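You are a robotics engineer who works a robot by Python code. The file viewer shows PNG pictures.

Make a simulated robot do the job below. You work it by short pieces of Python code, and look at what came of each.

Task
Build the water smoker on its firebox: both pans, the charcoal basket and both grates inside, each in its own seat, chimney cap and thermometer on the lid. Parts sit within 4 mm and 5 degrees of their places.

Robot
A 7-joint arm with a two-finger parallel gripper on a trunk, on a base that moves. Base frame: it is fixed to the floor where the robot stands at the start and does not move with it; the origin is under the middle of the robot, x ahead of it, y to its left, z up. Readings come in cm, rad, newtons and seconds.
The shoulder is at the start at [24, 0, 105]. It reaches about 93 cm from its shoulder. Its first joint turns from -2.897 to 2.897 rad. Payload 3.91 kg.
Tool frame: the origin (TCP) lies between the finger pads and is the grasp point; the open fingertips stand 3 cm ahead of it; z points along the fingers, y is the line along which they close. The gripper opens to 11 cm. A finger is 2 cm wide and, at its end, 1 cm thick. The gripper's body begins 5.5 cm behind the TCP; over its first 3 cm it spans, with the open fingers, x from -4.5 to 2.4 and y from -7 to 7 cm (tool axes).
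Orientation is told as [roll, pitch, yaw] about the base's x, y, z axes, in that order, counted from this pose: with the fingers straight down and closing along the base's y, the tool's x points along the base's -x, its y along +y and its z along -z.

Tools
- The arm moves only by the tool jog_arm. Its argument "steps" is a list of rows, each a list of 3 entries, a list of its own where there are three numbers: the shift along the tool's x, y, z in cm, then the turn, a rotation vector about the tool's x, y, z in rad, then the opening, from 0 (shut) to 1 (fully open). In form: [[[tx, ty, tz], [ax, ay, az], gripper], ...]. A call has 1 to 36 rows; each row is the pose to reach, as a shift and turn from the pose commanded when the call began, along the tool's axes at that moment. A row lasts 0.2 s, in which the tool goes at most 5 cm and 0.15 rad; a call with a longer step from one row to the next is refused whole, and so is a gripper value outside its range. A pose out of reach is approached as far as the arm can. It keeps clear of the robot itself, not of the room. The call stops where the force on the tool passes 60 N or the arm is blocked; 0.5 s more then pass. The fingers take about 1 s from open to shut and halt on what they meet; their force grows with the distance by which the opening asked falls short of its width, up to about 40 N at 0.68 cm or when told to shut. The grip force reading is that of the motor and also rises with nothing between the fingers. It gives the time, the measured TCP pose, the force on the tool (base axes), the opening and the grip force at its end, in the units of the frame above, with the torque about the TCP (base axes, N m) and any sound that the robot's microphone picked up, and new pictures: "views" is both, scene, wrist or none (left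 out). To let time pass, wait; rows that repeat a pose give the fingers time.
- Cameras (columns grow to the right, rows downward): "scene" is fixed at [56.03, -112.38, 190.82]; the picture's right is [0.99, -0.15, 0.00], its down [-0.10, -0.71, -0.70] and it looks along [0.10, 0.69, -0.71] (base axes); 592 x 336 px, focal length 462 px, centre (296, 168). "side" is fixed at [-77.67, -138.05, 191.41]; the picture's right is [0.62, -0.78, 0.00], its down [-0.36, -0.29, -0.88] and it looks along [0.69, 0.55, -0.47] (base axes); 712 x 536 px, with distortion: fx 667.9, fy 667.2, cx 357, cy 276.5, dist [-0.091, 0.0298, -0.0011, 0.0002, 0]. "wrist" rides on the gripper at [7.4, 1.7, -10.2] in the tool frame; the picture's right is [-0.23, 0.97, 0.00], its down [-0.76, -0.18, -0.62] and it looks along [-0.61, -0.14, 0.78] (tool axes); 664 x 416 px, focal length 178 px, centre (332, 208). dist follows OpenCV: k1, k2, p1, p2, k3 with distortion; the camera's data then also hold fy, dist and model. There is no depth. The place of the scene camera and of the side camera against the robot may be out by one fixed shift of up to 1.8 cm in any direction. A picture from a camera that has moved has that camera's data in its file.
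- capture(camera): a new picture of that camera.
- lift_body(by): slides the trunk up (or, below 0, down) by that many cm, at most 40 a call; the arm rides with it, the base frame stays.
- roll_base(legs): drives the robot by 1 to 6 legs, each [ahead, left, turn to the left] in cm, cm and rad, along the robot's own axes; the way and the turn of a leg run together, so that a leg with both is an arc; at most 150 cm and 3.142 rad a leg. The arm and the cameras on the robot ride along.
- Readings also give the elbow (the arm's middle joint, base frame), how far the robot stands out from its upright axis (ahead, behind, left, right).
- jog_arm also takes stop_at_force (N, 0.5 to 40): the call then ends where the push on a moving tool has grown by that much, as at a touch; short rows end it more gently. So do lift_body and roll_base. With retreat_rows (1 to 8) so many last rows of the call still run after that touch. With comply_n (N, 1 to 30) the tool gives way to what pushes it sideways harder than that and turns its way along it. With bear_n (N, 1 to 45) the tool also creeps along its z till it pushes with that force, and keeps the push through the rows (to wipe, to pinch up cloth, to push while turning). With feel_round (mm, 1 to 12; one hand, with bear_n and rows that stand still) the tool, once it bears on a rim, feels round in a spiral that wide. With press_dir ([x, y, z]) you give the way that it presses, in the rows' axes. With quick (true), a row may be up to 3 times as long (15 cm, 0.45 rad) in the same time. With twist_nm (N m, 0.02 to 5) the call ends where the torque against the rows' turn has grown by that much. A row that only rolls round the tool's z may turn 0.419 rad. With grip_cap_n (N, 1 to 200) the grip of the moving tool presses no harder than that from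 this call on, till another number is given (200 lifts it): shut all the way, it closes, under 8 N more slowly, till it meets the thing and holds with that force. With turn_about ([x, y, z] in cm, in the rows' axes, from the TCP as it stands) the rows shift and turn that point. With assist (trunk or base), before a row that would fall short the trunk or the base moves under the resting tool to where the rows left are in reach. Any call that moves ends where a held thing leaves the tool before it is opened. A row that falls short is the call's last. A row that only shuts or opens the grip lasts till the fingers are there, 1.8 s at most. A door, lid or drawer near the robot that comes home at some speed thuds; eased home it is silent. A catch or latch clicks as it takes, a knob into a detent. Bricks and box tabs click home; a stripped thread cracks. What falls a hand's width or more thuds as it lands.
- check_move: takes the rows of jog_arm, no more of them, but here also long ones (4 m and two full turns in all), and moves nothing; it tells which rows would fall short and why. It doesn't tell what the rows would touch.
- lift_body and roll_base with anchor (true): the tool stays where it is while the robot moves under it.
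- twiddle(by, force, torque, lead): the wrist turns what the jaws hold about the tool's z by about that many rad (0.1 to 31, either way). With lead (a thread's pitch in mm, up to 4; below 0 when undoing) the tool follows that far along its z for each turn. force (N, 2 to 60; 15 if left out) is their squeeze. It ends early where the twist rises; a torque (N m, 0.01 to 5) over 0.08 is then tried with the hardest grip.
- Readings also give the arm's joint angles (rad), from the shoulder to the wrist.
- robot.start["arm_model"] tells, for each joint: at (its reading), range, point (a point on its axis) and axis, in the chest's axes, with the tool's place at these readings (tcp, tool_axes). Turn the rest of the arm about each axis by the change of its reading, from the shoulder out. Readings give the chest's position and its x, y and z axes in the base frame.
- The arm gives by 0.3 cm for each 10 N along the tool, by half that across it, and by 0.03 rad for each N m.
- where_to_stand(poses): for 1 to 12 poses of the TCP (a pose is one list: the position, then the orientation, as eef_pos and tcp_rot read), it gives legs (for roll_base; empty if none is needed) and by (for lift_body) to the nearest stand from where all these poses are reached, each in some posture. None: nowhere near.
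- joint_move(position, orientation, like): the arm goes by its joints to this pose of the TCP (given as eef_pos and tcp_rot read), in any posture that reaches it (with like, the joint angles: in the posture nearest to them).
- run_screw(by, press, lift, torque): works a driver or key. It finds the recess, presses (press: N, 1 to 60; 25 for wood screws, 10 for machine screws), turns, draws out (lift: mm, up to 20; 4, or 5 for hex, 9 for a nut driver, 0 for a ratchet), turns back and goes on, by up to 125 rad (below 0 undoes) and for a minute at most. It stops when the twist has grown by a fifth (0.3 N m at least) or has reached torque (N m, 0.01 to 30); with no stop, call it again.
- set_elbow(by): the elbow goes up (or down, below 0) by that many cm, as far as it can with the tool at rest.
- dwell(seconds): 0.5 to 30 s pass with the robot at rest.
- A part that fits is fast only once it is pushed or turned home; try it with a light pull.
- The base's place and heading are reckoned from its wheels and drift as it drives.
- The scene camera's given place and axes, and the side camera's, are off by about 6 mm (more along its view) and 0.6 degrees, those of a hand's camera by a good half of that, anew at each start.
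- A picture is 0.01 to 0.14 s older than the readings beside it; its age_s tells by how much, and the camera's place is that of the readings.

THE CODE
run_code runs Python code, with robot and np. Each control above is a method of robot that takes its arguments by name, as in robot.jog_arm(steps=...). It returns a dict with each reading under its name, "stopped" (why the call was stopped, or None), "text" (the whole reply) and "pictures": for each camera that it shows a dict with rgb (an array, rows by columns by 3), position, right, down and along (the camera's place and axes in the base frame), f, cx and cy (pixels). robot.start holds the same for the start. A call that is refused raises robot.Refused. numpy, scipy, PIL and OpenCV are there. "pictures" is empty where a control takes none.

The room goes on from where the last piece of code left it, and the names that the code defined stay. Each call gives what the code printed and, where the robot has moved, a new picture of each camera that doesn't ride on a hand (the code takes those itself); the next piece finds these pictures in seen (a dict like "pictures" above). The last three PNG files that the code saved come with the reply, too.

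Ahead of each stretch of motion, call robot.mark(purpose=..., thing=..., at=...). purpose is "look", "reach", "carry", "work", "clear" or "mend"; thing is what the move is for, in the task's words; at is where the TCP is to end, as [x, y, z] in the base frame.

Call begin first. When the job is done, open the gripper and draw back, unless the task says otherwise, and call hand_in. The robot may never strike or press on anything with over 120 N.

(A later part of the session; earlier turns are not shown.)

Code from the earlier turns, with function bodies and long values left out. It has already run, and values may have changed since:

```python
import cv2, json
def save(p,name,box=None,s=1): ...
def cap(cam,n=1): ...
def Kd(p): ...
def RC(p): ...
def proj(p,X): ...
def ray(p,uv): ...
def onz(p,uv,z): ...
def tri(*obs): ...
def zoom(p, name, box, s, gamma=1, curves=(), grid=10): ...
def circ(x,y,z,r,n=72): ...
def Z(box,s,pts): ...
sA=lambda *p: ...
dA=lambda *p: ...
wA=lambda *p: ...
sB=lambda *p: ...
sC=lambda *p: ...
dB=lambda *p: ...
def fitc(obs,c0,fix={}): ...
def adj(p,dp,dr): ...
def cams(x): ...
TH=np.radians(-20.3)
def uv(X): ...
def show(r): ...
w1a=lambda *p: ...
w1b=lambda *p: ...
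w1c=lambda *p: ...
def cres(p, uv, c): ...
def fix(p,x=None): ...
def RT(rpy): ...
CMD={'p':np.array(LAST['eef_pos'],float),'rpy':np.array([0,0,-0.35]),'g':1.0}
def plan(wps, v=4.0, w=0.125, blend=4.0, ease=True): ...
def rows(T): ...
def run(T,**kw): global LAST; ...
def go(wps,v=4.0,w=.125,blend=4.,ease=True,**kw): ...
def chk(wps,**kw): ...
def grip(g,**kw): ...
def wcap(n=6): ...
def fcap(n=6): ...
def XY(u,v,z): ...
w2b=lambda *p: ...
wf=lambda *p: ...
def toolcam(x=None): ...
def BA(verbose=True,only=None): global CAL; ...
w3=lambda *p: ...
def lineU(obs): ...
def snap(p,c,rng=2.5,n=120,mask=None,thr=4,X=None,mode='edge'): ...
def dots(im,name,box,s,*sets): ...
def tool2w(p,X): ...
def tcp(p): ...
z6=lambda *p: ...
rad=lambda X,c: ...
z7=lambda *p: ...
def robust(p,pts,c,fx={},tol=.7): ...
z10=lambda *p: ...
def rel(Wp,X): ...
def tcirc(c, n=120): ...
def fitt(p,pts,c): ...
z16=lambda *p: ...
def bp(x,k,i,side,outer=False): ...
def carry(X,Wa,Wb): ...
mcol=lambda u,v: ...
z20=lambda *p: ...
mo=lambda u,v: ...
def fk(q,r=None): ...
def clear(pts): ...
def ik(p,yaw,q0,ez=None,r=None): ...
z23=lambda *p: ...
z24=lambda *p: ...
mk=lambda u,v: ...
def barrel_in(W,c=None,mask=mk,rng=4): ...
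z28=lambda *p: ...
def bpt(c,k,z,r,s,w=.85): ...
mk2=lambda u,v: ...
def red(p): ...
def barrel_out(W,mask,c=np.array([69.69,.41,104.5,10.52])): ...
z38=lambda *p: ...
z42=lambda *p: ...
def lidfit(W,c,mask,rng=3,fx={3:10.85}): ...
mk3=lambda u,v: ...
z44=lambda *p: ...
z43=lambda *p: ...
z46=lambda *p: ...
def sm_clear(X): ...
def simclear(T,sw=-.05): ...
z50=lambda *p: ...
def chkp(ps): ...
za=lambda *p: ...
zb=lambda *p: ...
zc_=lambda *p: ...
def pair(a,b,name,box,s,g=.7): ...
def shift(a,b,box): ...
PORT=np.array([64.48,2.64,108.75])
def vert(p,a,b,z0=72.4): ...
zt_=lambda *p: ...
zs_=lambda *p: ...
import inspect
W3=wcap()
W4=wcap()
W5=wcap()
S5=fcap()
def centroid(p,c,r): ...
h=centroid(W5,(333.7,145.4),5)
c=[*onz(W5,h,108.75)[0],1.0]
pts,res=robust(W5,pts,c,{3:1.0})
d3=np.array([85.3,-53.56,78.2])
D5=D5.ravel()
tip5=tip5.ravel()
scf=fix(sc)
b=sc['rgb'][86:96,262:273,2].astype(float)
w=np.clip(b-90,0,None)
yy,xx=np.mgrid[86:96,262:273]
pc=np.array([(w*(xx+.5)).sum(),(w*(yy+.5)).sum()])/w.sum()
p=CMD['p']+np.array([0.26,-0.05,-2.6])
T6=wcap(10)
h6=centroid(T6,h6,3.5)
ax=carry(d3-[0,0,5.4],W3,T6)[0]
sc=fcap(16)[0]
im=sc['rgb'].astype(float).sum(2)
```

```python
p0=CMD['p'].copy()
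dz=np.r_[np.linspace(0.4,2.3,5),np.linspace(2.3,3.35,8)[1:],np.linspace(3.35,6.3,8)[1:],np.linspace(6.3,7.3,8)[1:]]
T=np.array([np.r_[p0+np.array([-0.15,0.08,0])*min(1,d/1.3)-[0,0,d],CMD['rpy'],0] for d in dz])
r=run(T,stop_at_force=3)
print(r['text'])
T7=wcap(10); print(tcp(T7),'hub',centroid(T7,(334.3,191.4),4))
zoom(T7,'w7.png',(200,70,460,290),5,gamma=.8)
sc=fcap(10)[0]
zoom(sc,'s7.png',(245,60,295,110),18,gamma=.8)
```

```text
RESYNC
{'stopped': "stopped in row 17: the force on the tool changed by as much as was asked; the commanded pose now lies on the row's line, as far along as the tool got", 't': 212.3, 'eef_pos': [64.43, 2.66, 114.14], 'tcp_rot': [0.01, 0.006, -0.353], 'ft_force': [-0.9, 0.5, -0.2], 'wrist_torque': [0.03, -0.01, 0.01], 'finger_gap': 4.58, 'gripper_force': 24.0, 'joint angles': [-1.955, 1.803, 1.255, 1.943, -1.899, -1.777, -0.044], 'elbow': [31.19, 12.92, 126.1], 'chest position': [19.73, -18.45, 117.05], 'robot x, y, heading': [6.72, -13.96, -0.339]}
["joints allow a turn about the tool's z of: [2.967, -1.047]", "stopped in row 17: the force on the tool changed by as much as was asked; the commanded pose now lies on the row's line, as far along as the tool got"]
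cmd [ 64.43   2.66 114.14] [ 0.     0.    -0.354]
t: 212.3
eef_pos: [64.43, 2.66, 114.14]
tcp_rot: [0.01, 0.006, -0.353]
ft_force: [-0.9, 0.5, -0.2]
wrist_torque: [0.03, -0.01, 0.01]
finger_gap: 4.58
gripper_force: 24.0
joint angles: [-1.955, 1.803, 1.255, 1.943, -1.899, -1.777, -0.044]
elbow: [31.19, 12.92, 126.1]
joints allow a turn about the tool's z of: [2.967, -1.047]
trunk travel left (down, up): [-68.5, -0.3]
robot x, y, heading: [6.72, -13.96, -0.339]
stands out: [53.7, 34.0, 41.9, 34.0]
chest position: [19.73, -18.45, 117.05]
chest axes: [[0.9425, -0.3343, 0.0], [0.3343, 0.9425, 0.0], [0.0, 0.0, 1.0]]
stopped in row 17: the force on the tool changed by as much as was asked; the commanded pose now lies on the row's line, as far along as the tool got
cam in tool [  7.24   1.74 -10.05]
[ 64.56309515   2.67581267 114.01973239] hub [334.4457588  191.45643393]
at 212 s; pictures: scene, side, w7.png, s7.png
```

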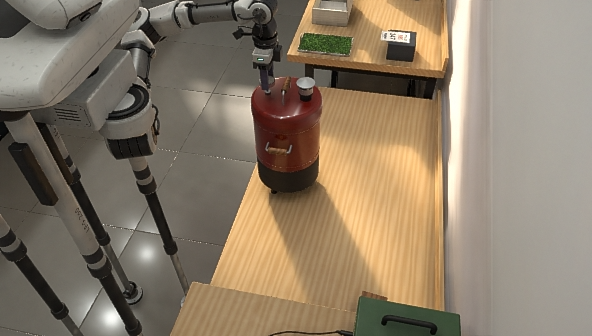

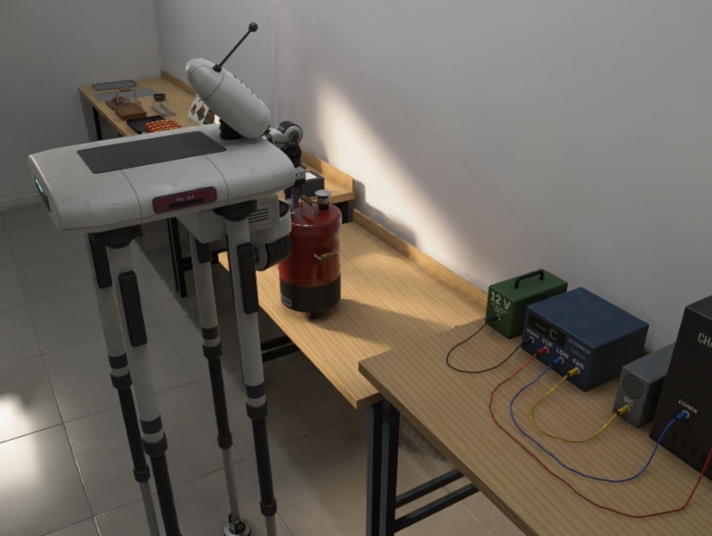

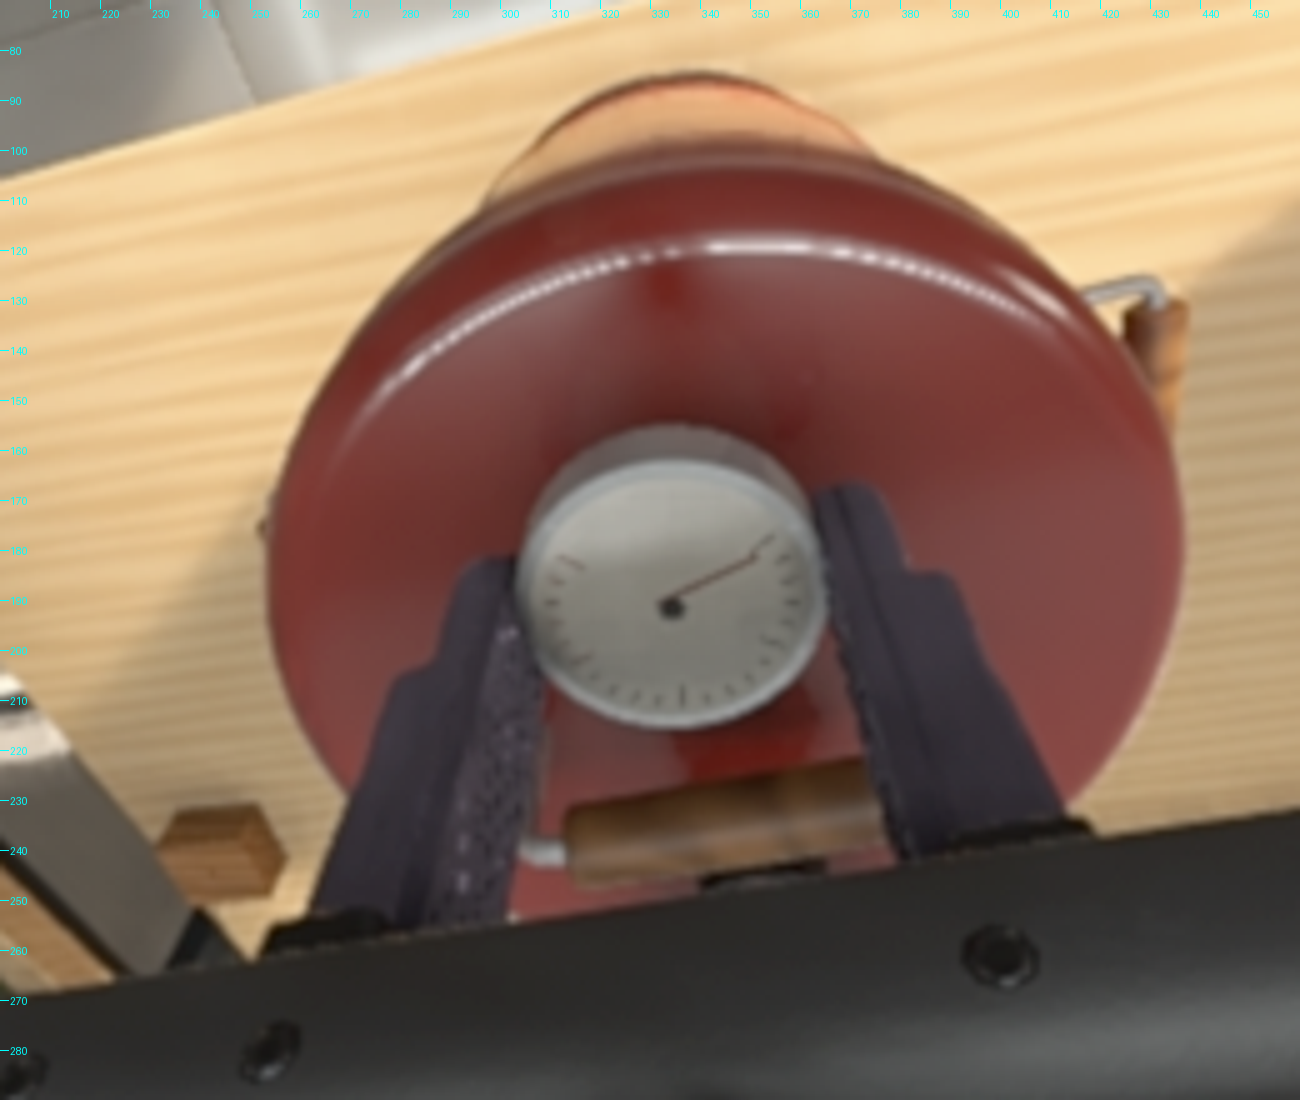

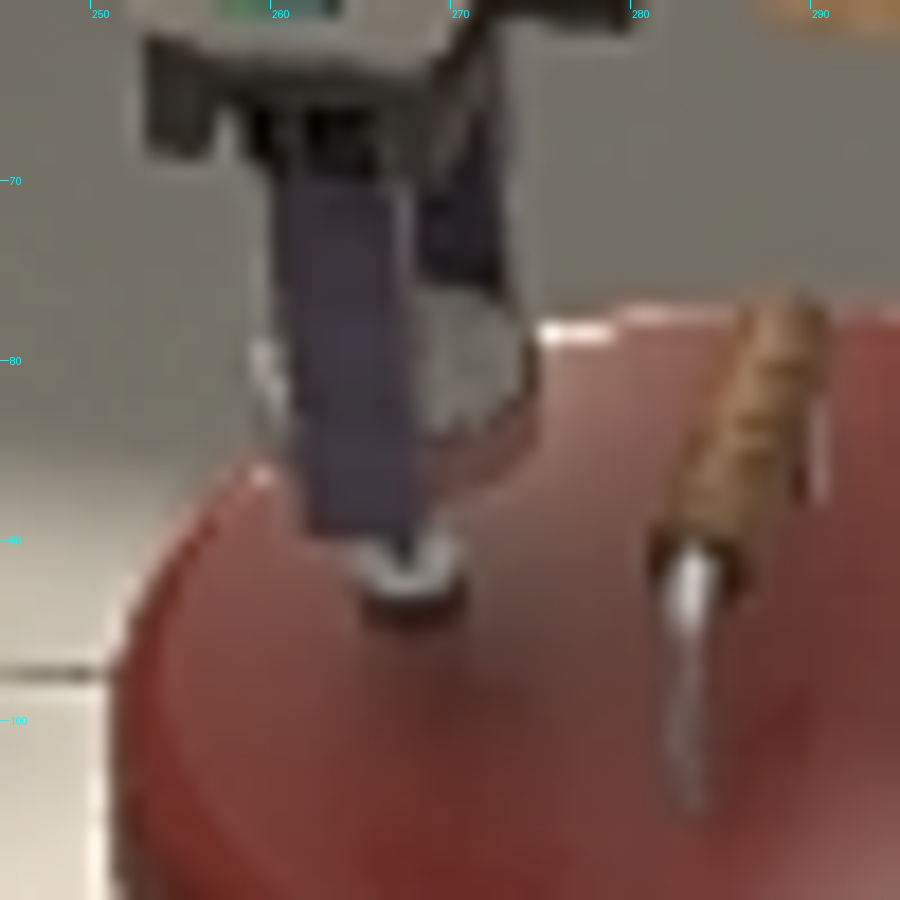

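```python
robot.mark(purpose='work',thing='thermometer',at=[64.5,2.66,111.6])
r=robot.jog_arm(steps=[[[0,0,0],[0,0,0],0]]*14,bear_n=9)
print(r['text']); LAST=r
T8=wcap(10); print(tcp(T8),'hub',centroid(T8,(334.3,191.4),4))
zoom(T8,'w8.png',(200,70,460,290),5,gamma=.8)
sc=fcap(10)[0]
zoom(sc,'s8.png',(245,60,295,110),18,gamma=.8)
```

```text
t: 215.5
eef_pos: [64.4, 2.78, 113.16]
tcp_rot: [0.012, 0.004, -0.353]
ft_force: [1.1, 0.4, 9.4]
mean force: [0.44, -0.04, 4.96]
wrist_torque: [-0.01, -0.03, -0.01]
finger_gap: 4.58
gripper_force: 23.9
joint angles: [-1.957, 1.785, 1.267, 1.957, -1.878, -1.766, -0.049]
elbow: [30.93, 13.02, 125.8]
joints allow a turn about the tool's z of: [2.967, -1.222]
trunk travel left (down, up): [-68.5, -0.3]
robot x, y, heading: [6.73, -13.96, -0.339]
stands out: [53.7, 34.0, 41.9, 34.0]
chest position: [19.68, -18.47, 117.06]
chest axes: [[0.9425, -0.3343, 0.0005], [0.3343, 0.9425, 0.0004], [-0.0006, -0.0002, 1.0]]
cam in tool [  7.25   1.66 -10.09]
[ 64.49931279   2.71786791 113.08121431] hub [334.4510574  191.45800604]
at 215 s; pictures: scene, side, w8.png, s8.png
```

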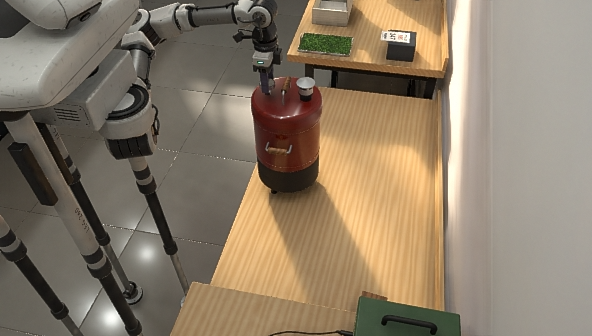

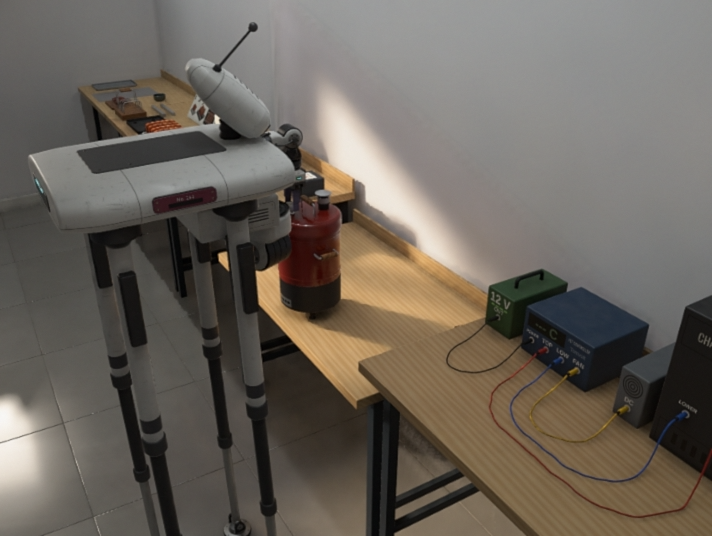

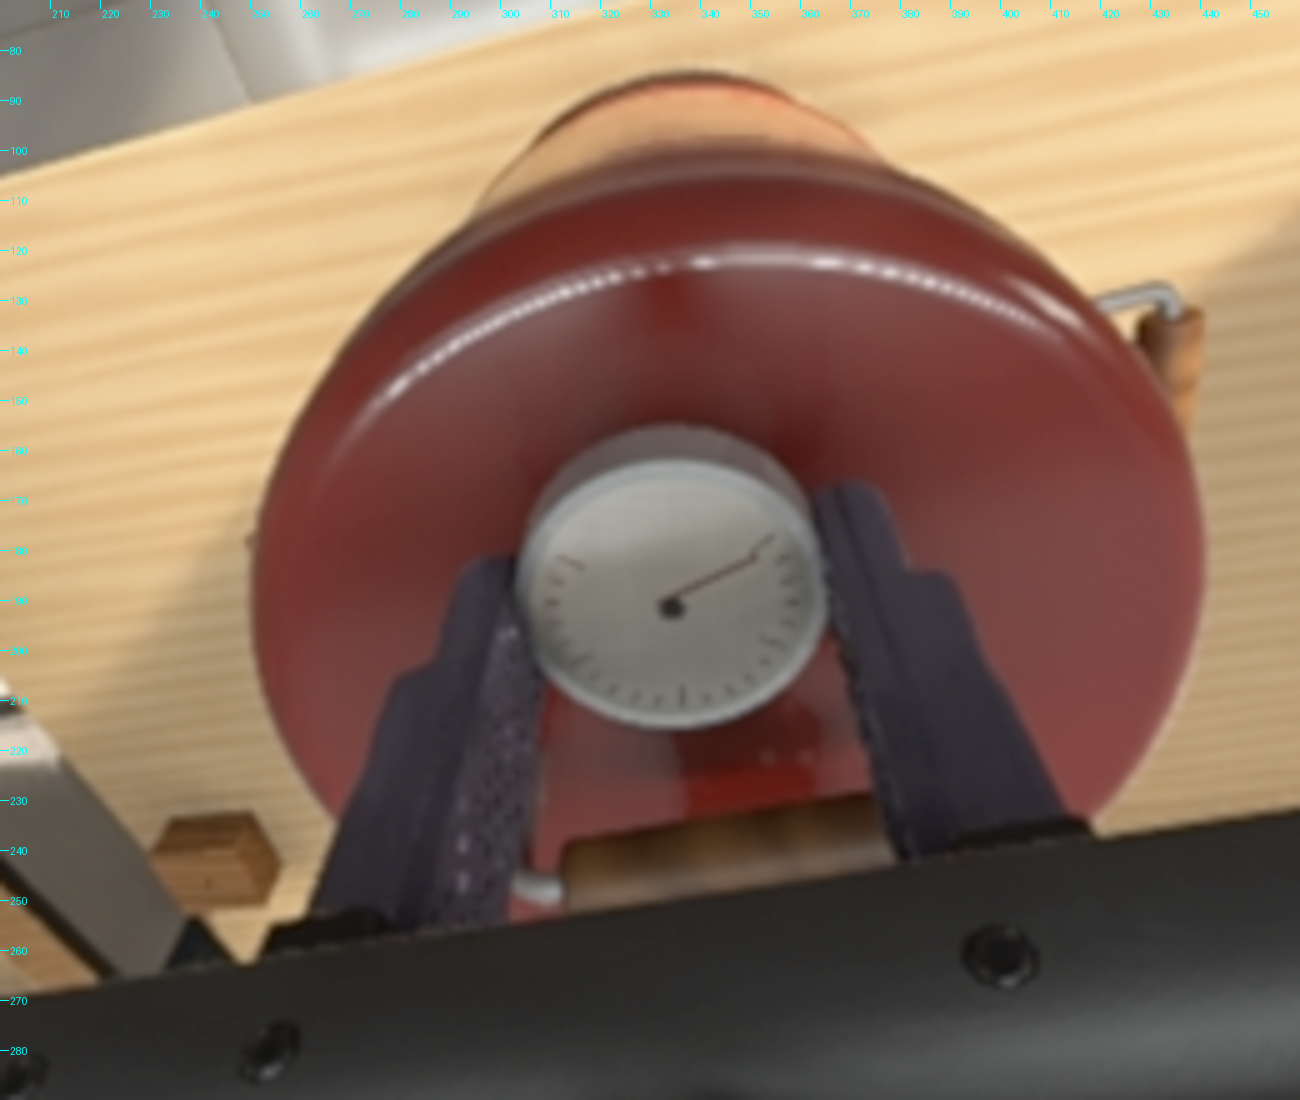

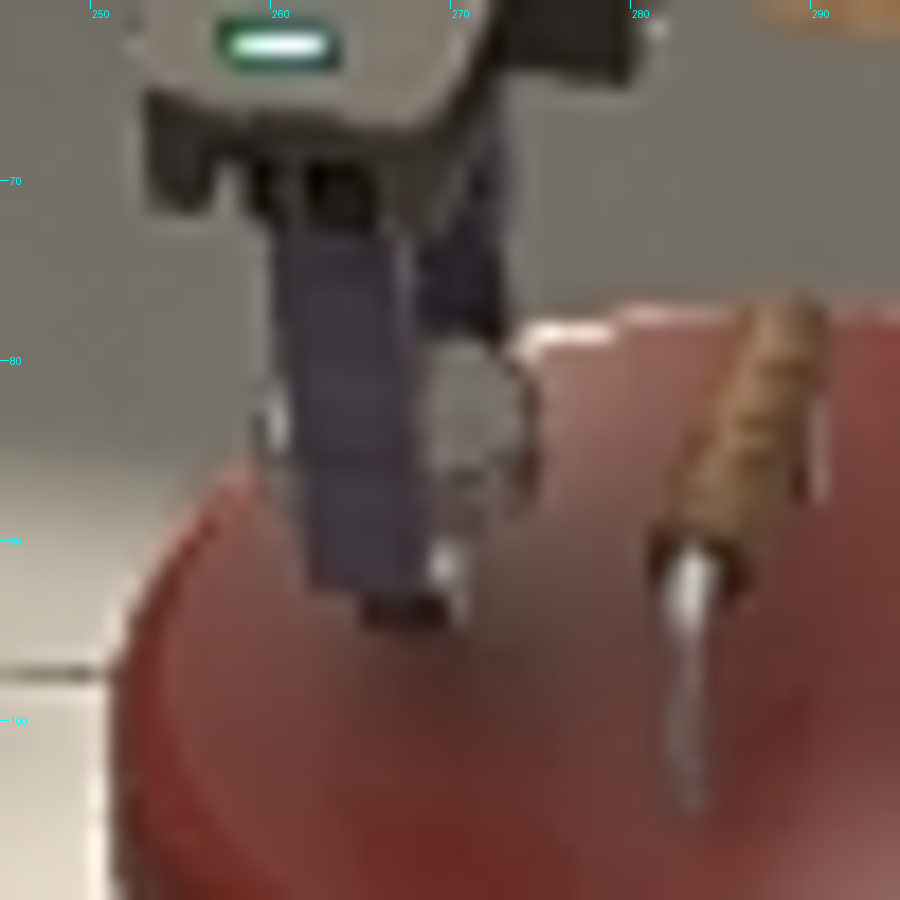

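```python
r=robot.jog_arm(steps=[[[0,0,0],[0,0,0],0]]*14,bear_n=15)
print(r['text']); LAST=r
T9=wcap(10); print(tcp(T9),'hub',centroid(T9,(334.3,191.4),4))
zoom(T9,'w9.png',(200,70,460,290),5,gamma=.8)
sc=fcap(10)[0]
zoom(sc,'s9.png',(245,60,295,110),18,gamma=.8)
```

```text
t: 218.5
eef_pos: [64.55, 2.64, 111.65]
tcp_rot: [0.012, 0.004, -0.353]
ft_force: [0.3, 0.0, 12.9]
mean force: [0.93, 0.19, 8.34]
wrist_torque: [0.01, -0.01, -0.01]
finger_gap: 4.58
gripper_force: 23.4
joint angles: [-1.96, 1.761, 1.292, 1.976, -1.85, -1.751, -0.054]
elbow: [30.74, 13.67, 124.84]
joints allow a turn about the tool's z of: [2.967, -1.571]
trunk travel left (down, up): [-68.5, -0.3]
robot x, y, heading: [6.73, -13.96, -0.339]
stands out: [53.7, 34.0, 42.0, 34.0]
chest position: [19.67, -18.57, 117.04]
chest axes: [[0.9425, -0.3343, 0.0006], [0.3343, 0.9425, 0.0004], [-0.0007, -0.0002, 1.0]]
heard: snap
cam in tool [  7.38   1.67 -10.07]
[ 64.52931279   2.63786791 111.55121431] hub [334.45156009 191.46774791]
at 219 s; pictures: scene, side, w9.png, s9.png
```

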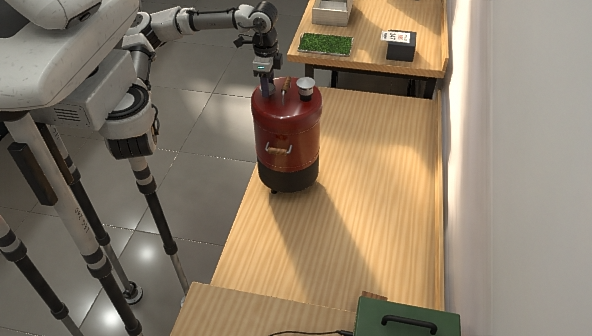

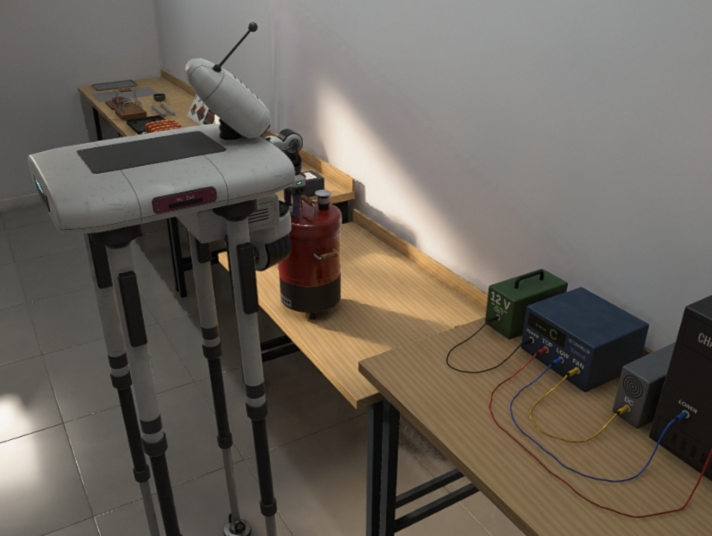

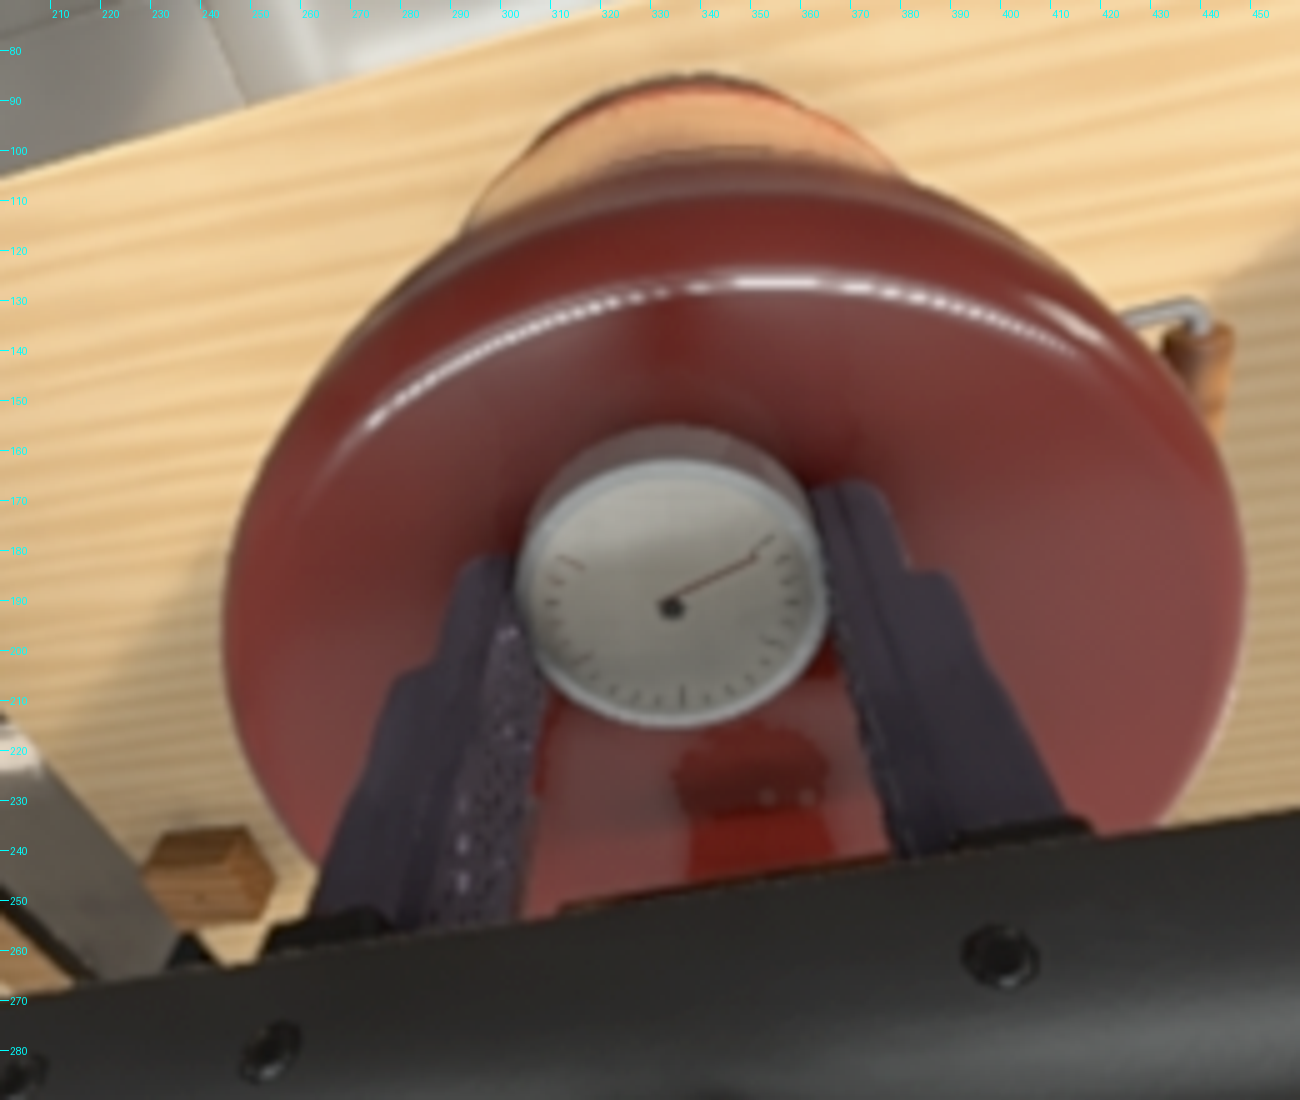

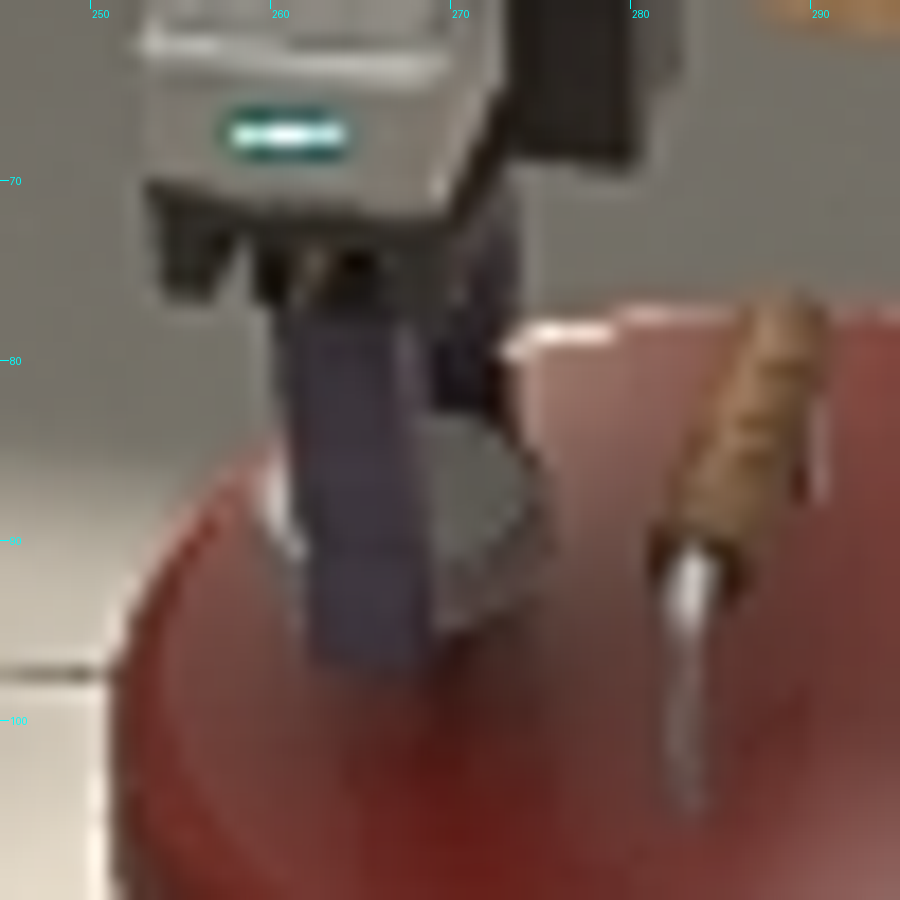

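```python
robot.mark(purpose='work',thing='thermometer',at=[64.55,2.64,111.7])
r=robot.jog_arm(steps=[[[0,0,-d],[0,0,0],0] for d in (.17,.33,.33,.33,.33,.33)])
print({k:r.get(k) for k in ('stopped','eef_pos','ft_force','mean force','heard')}); LAST=r
print(r['text'])
```

```text
{'stopped': None, 'eef_pos': [64.55, 2.64, 111.65], 'ft_force': [-0.4, 0.3, 7.3], 'mean force': [0.52, 0.22, 7.69], 'heard': None}
t: 219.8
eef_pos: [64.55, 2.64, 111.65]
tcp_rot: [0.01, 0.004, -0.353]
ft_force: [-0.4, 0.3, 7.3]
mean force: [0.52, 0.22, 7.69]
wrist_torque: [0.06, -0.01, -0.01]
finger_gap: 4.58
gripper_force: 23.7
joint angles: [-1.96, 1.761, 1.29, 1.976, -1.85, -1.751, -0.054]
elbow: [30.77, 13.46, 124.83]
joints allow a turn about the tool's z of: [2.967, -1.571]
trunk travel left (down, up): [-68.5, -0.3]
robot x, y, heading: [6.73, -13.96, -0.339]
stands out: [53.7, 34.0, 42.0, 34.0]
chest position: [19.69, -18.57, 117.03]
chest axes: [[0.9425, -0.3343, 0.0004], [0.3343, 0.9425, 0.0002], [-0.0004, -0.0001, 1.0]]
at 220 s; pictures: scene, side
```

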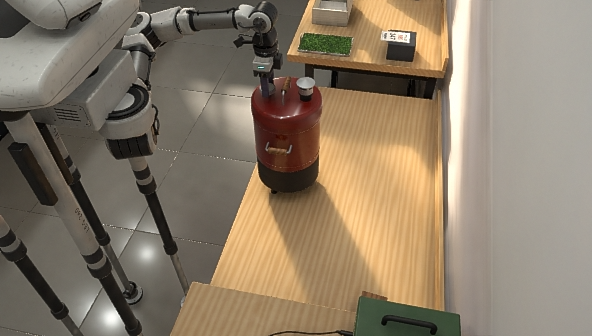

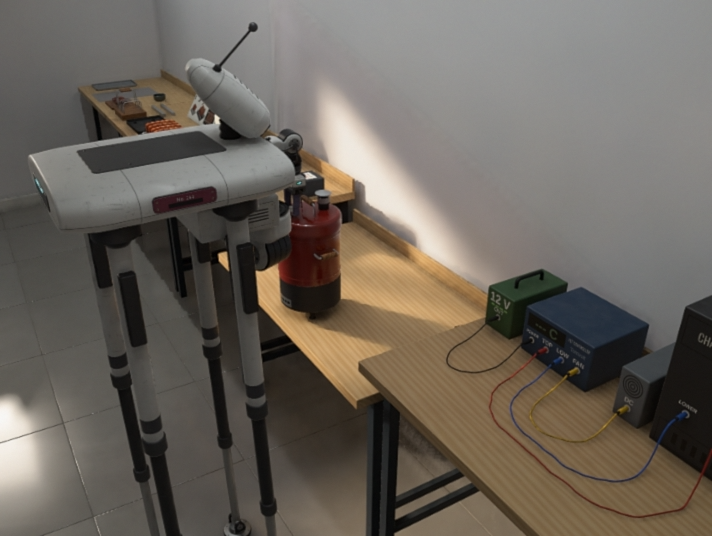

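```python
F=7.7
for i in range(2):
    d=min(0.31,(F+1.7)/30)
    r=robot.jog_arm(steps=[[[0,0,-x],[0,0,0],0] for x in (d/2,d,d,d,d,d)]); LAST=r
    F=r['mean force'][2]
    print(round(d,2),{k:r.get(k) for k in ('stopped','eef_pos','ft_force','mean force')},[l for l in r['text'].splitlines() if 'heard' in l])
    if F<-0.9 or r['eef_pos'][2]>111.8: break
T10=wcap(10); print(tcp(T10),'hub',centroid(T10,(334.3,191.4),4))
```

```text
0.31 {'stopped': None, 'eef_pos': [64.57, 2.65, 111.65], 'ft_force': [-0.5, 0.9, -3.4], 'mean force': [-0.29, 0.28, -2.88]} []
cam in tool [  7.36   1.64 -10.11]
[ 64.55607104   2.61669265 111.59290914] hub [334.44489146 191.46434153]
at 221 s; pictures: scene, side
```

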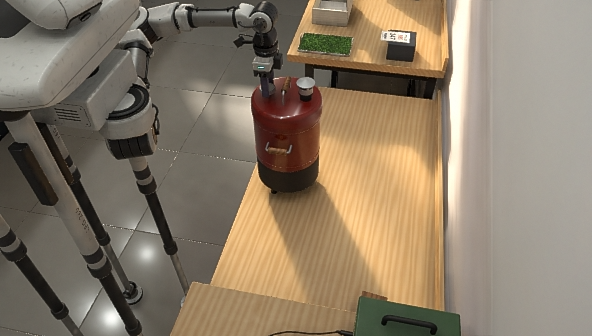

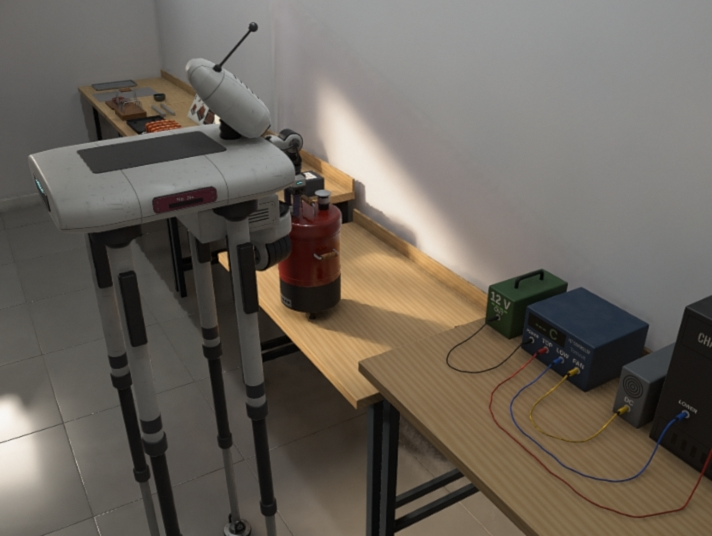

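```python
CMD['p']=np.array([64.57,2.65,111.7]); CMD['g']=0.
END=XY(-4,-18,121); print(END, uv(np.array(PORT)))
robot.mark(purpose='clear',thing='thermometer',at=[float(x) for x in END])
p=CMD['p']-[0,0,0.1]
Tt=plan([(p+[0,0,8.5],TH,.66),(END,TH,1.0)],4.,.125,[4],True)
txt=robot.check_move(steps=rows(Tt))['text']; print(txt, simclear(Tt)); print(np.round(Tt,2))
if 'every row is in reach' in txt:
    r=run(np.array([np.r_[p,CMD['rpy'],.64]])); print([l for l in r['text'].splitlines() if 'heard' in l])
    if r['finger_gap']>6 and r['stopped'] is None:
        r=go([(p+[0,0,8.5],TH,.66),(END,TH,1.0)],blend=[4]); print([l for l in r['text'].splitlines() if 'heard' in l])
    T11=wcap(10)
    zoom(T11,'w11.png',(300,30,560,260),5,gamma=.8)
    sc,sd=fcap(12)
    zoom(sc,'s11.png',(235,60,340,205),7,gamma=.8)
    zoom(sd,'d11.png',(255,175,365,330),7,gamma=.6)
```

```text
[ 60.10360253 -15.69425822 121.        ] [ -6.3   0.7 108.8]
every row is in reach [18.2, 20.2, 23.0, 24.0, 24.1, 24.2, 24.1, 23.9, 23.8]
[[ 6.4570e+01  2.6500e+00  1.1293e+02  0.0000e+00  0.0000e+00 -3.5000e-01  1.0000e-01]
 [ 6.4570e+01  2.6500e+00  1.1540e+02  0.0000e+00  0.0000e+00 -3.5000e-01  2.9000e-01]
 [ 6.4380e+01  1.8600e+00  1.1892e+02  0.0000e+00  0.0000e+00 -3.5000e-01  5.8000e-01]
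 [ 6.3600e+01 -1.3500e+00  1.2030e+02  0.0000e+00  0.0000e+00 -3.5000e-01  7.3000e-01]
 [ 6.2720e+01 -4.9300e+00  1.2047e+02  0.0000e+00  0.0000e+00 -3.5000e-01  8.0000e-01]
 [ 6.1850e+01 -8.5200e+00  1.2065e+02  0.0000e+00  0.0000e+00 -3.5000e-01  8.7000e-01]
 [ 6.0980e+01 -1.2110e+01  1.2082e+02  0.0000e+00  0.0000e+00 -3.5000e-01  9.3000e-01]
 [ 6.0390e+01 -1.4500e+01  1.2094e+02  0.0000e+00  0.0000e+00 -3.5000e-01  9.8000e-01]
 [ 6.0100e+01 -1.5690e+01  1.2100e+02  0.0000e+00  0.0000e+00 -3.5000e-01  1.0000e+00]]
{'stopped': None, 't': 221.8, 'eef_pos': [64.57, 2.64, 111.67], 'tcp_rot': [0.01, 0.006, -0.353], 'ft_force': [-0.2, 0.2, 0.3], 'wrist_torque': [0.01, 0.0, 0.01], 'finger_gap': 7.01, 'gripper_force': 0.0, 'joint angles': [-1.976, 1.82, 1.326, 1.976, -1.89, -1.695, -0.035], 'elbow': [30.45, 13.07, 126.74], 'chest position': [19.77, -18.48, 117.0], 'robot x, y, heading': [6.73, -13.96, -0.339]}
["joints allow a turn about the tool's z of: [2.967, -0.873]"]
cmd [ 64.57   2.65 111.6 ] [ 0.     0.    -0.354]
[]
{'stopped': None, 't': 224.0, 'eef_pos': [60.0, -15.77, 120.81], 'tcp_rot': [0.011, 0.004, -0.352], 'ft_force': [0.0, -0.5, 0.4], 'wrist_torque': [0.0, -0.03, 0.02], 'finger_gap': 10.99, 'gripper_force': 0.1, 'joint angles': [-1.752, 1.93, 1.0, 2.175, -2.197, -1.799, -0.586], 'elbow': [37.39, 10.38, 131.47], 'chest position': [19.78, -18.47, 117.0], 'robot x, y, heading': [6.73, -13.96, -0.339]}
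["joints allow a turn about the tool's z of: [3.665, 0.0]"]
cmd [ 60.1  -15.69 121.  ] [ 0.     0.    -0.354]
[]
cam in tool [  7.25   1.55 -10.11]
at 224 s; pictures: scene, side, w11.png, s11.png, d11.png
```

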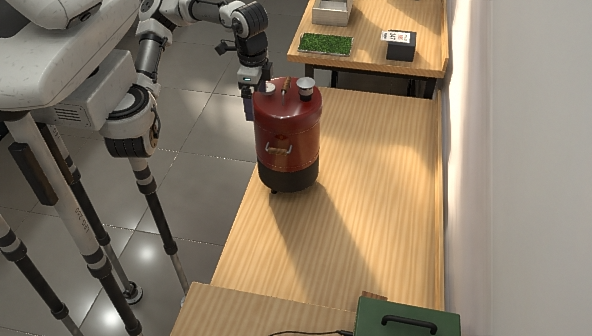

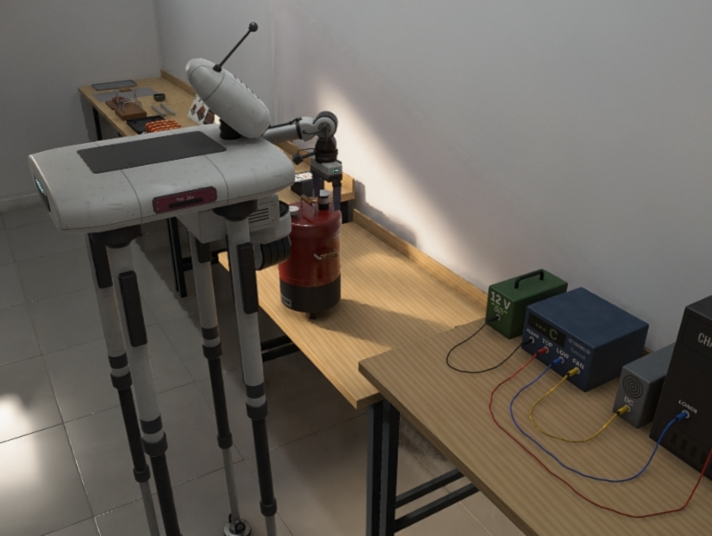

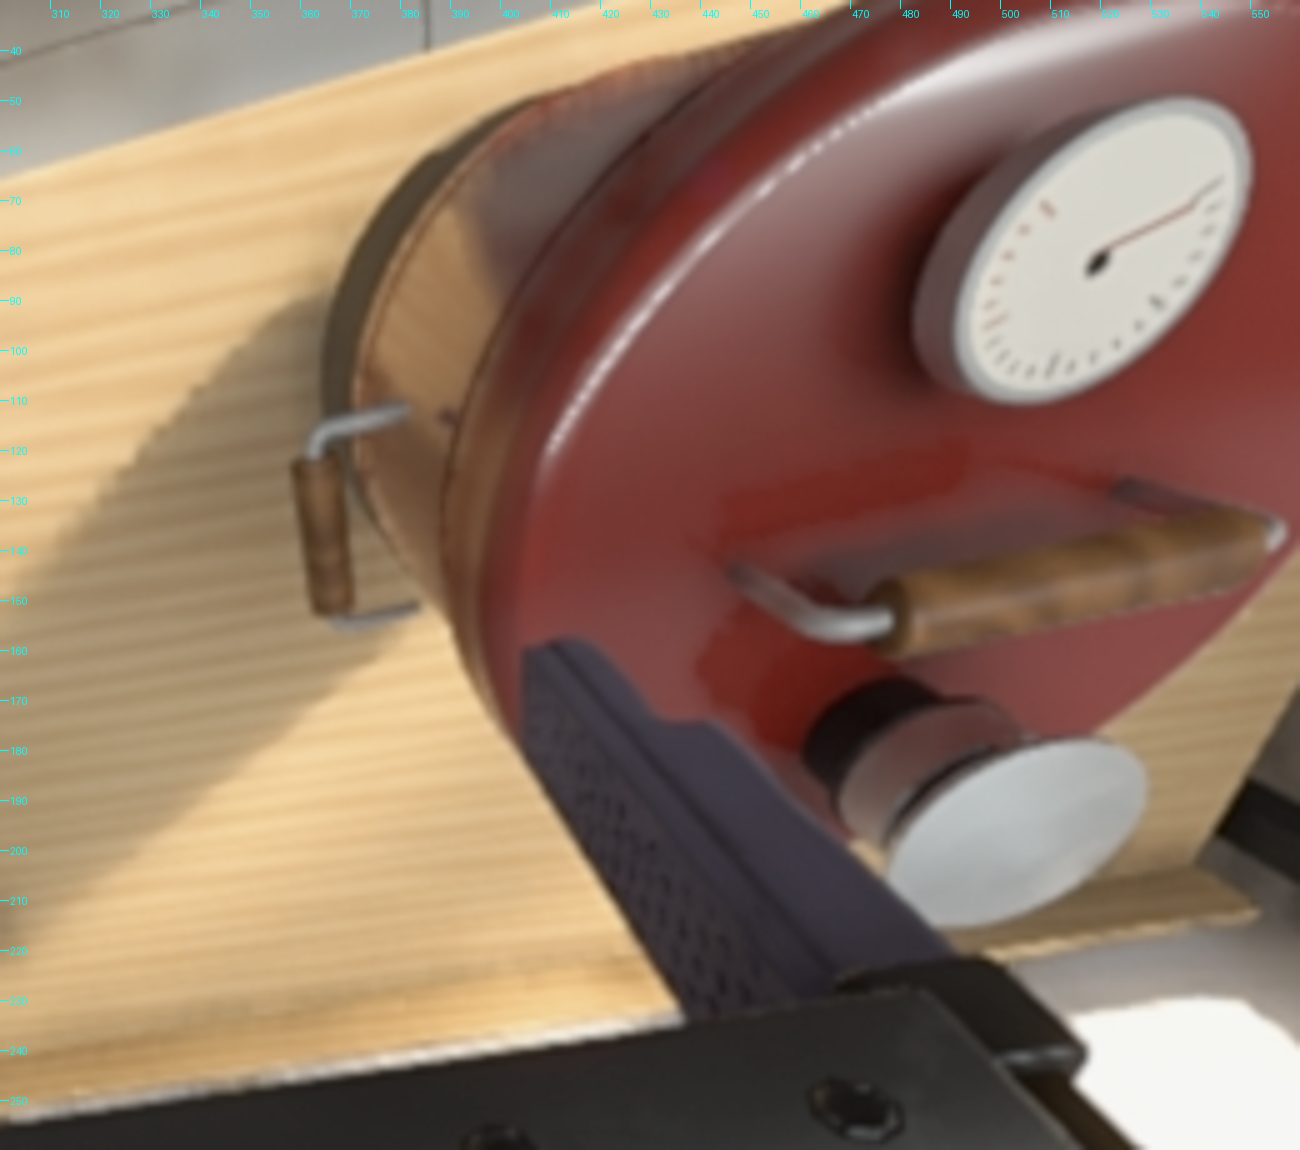

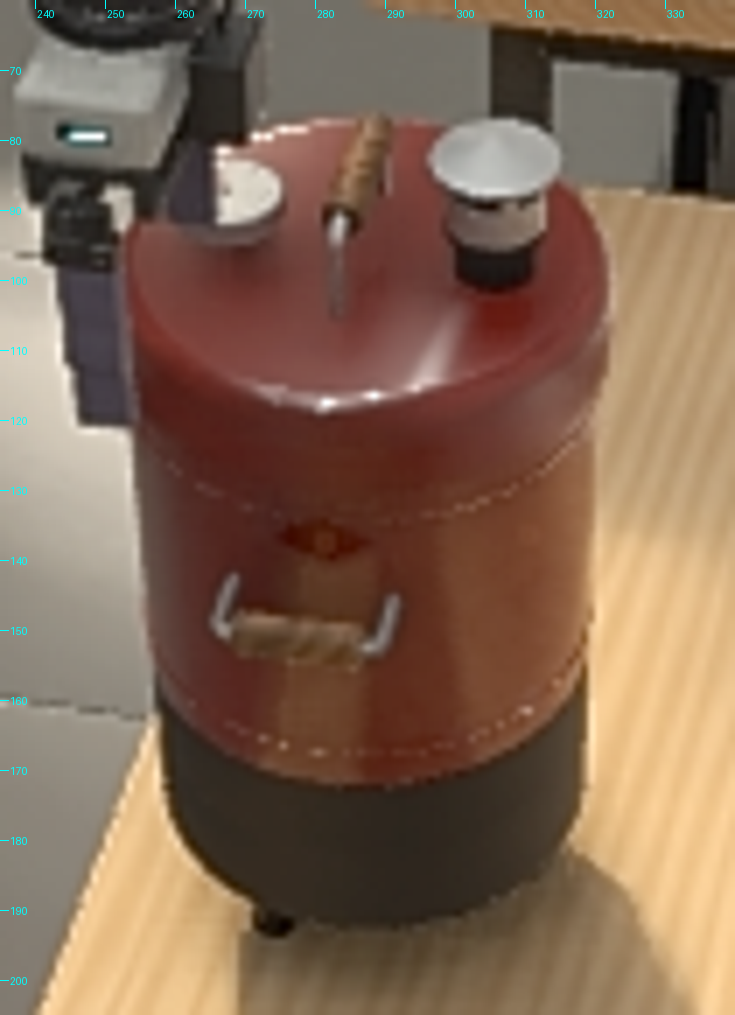

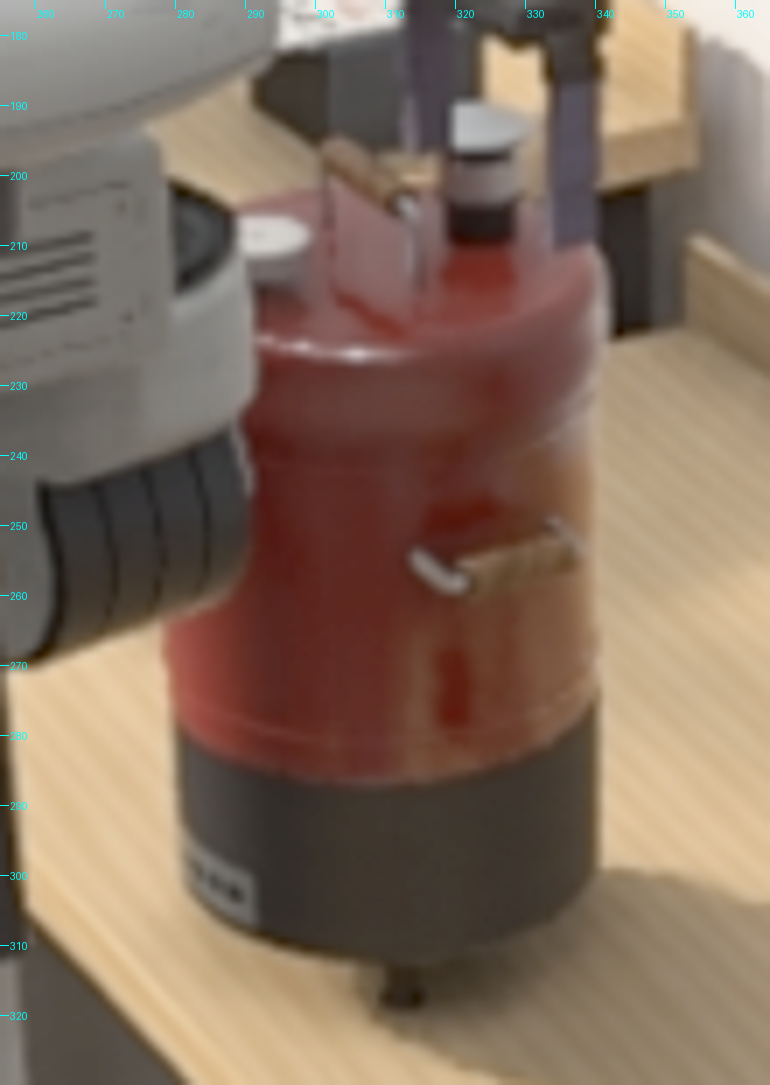

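```python
c=[64.7,2.75,110.2,2.4]
pts=snap(T11,c,6,120,mode='down',thr=30)
hubc=centroid(T11,(519.4,82.5),4); print('hub',np.round(onz(T11,hubc,110.3),2), 'tri',np.round(tri((T11,hubc),(T10,np.array([334.44,191.46])))[0],2))
rim=Z((300,30),5,[(1178,96),(1252,170),(1025,405),(954,335),(1040,171),(1170,325)])
print(fitc([(T11,rim)],c,fix={3:2.4}))
def sh(a,b,box):
    A=a['rgb'][box[1]:box[3],box[0]:box[2]].astype(np.float32).mean(2); B=b['rgb'][box[1]:box[3],box[0]:box[2]].astype(np.float32).mean(2)
    M=np.eye(2,3,dtype=np.float32); cc,M=cv2.findTransformECC(A,B,M,cv2.MOTION_TRANSLATION,(3,100,1e-5),None,3); return np.round(M[:,2],2),round(cc,3)
for n,b in dict(cap=(294,74,318,103),lid_handle=(279,74,293,106),barrel_handle=(262,140,295,158),firebox=(258,165,322,198)).items(): print(n,sh(S5[0],sc,b))
zoom(T11,'w11f.png',(0,0,664,416),2,curves=[circ(64.7,2.75,110.2,2.4,50)])
```

```text
hub [[ 64.62   2.7  110.3 ]] tri [ 64.66   2.76 110.2 ]
(array([ 64.62,   2.66, 110.3 ,   2.4 ]), 0.17)
cap (array([ 0.01, -0.05], dtype=float32), 0.999)
lid_handle (array([0.  , 0.17], dtype=float32), 0.988)
barrel_handle (array([ 0.04, -0.03], dtype=float32), 0.966)
firebox (array([-0.01, -0.01], dtype=float32), 1.0)
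at 224 s; pictures: w11f.png
```

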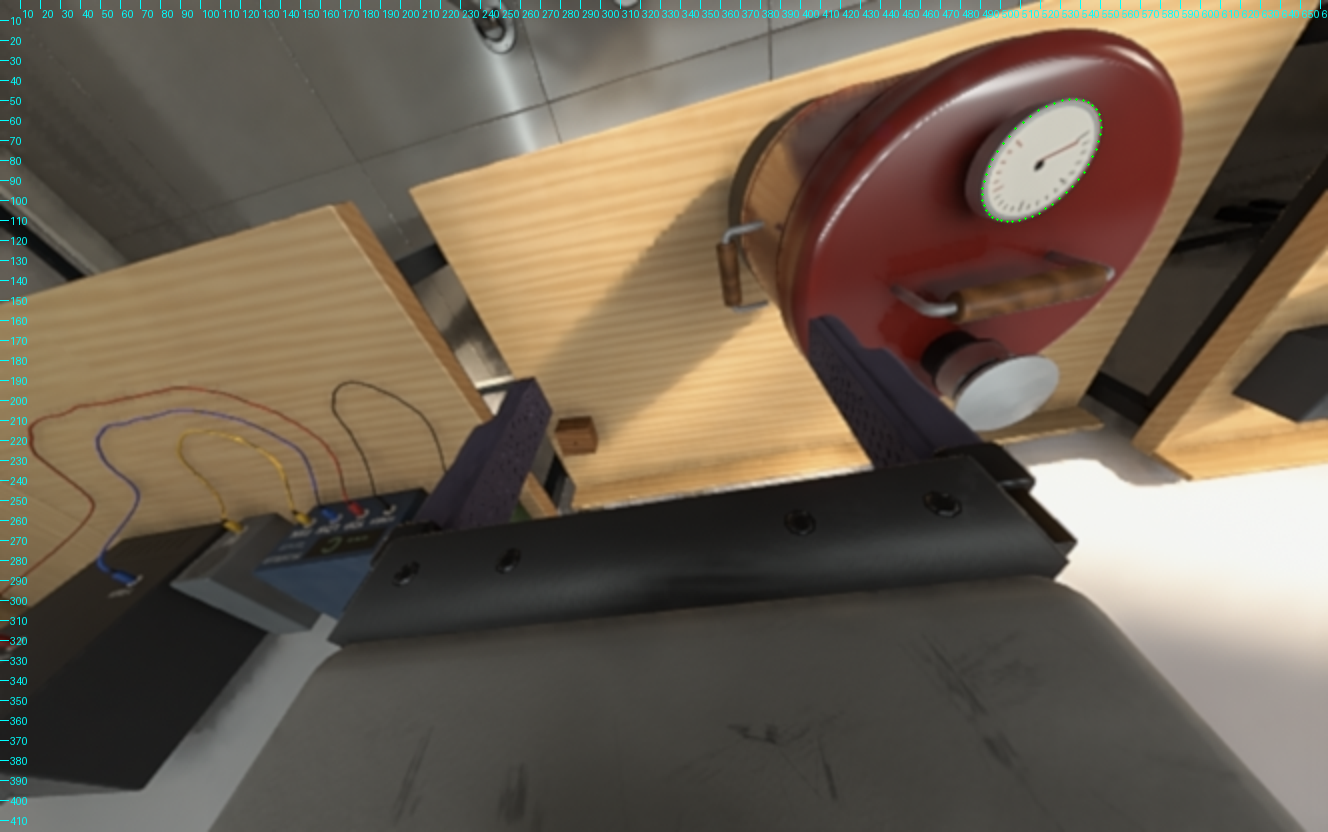

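Request:
hand_in()

```text
Handed in.
```

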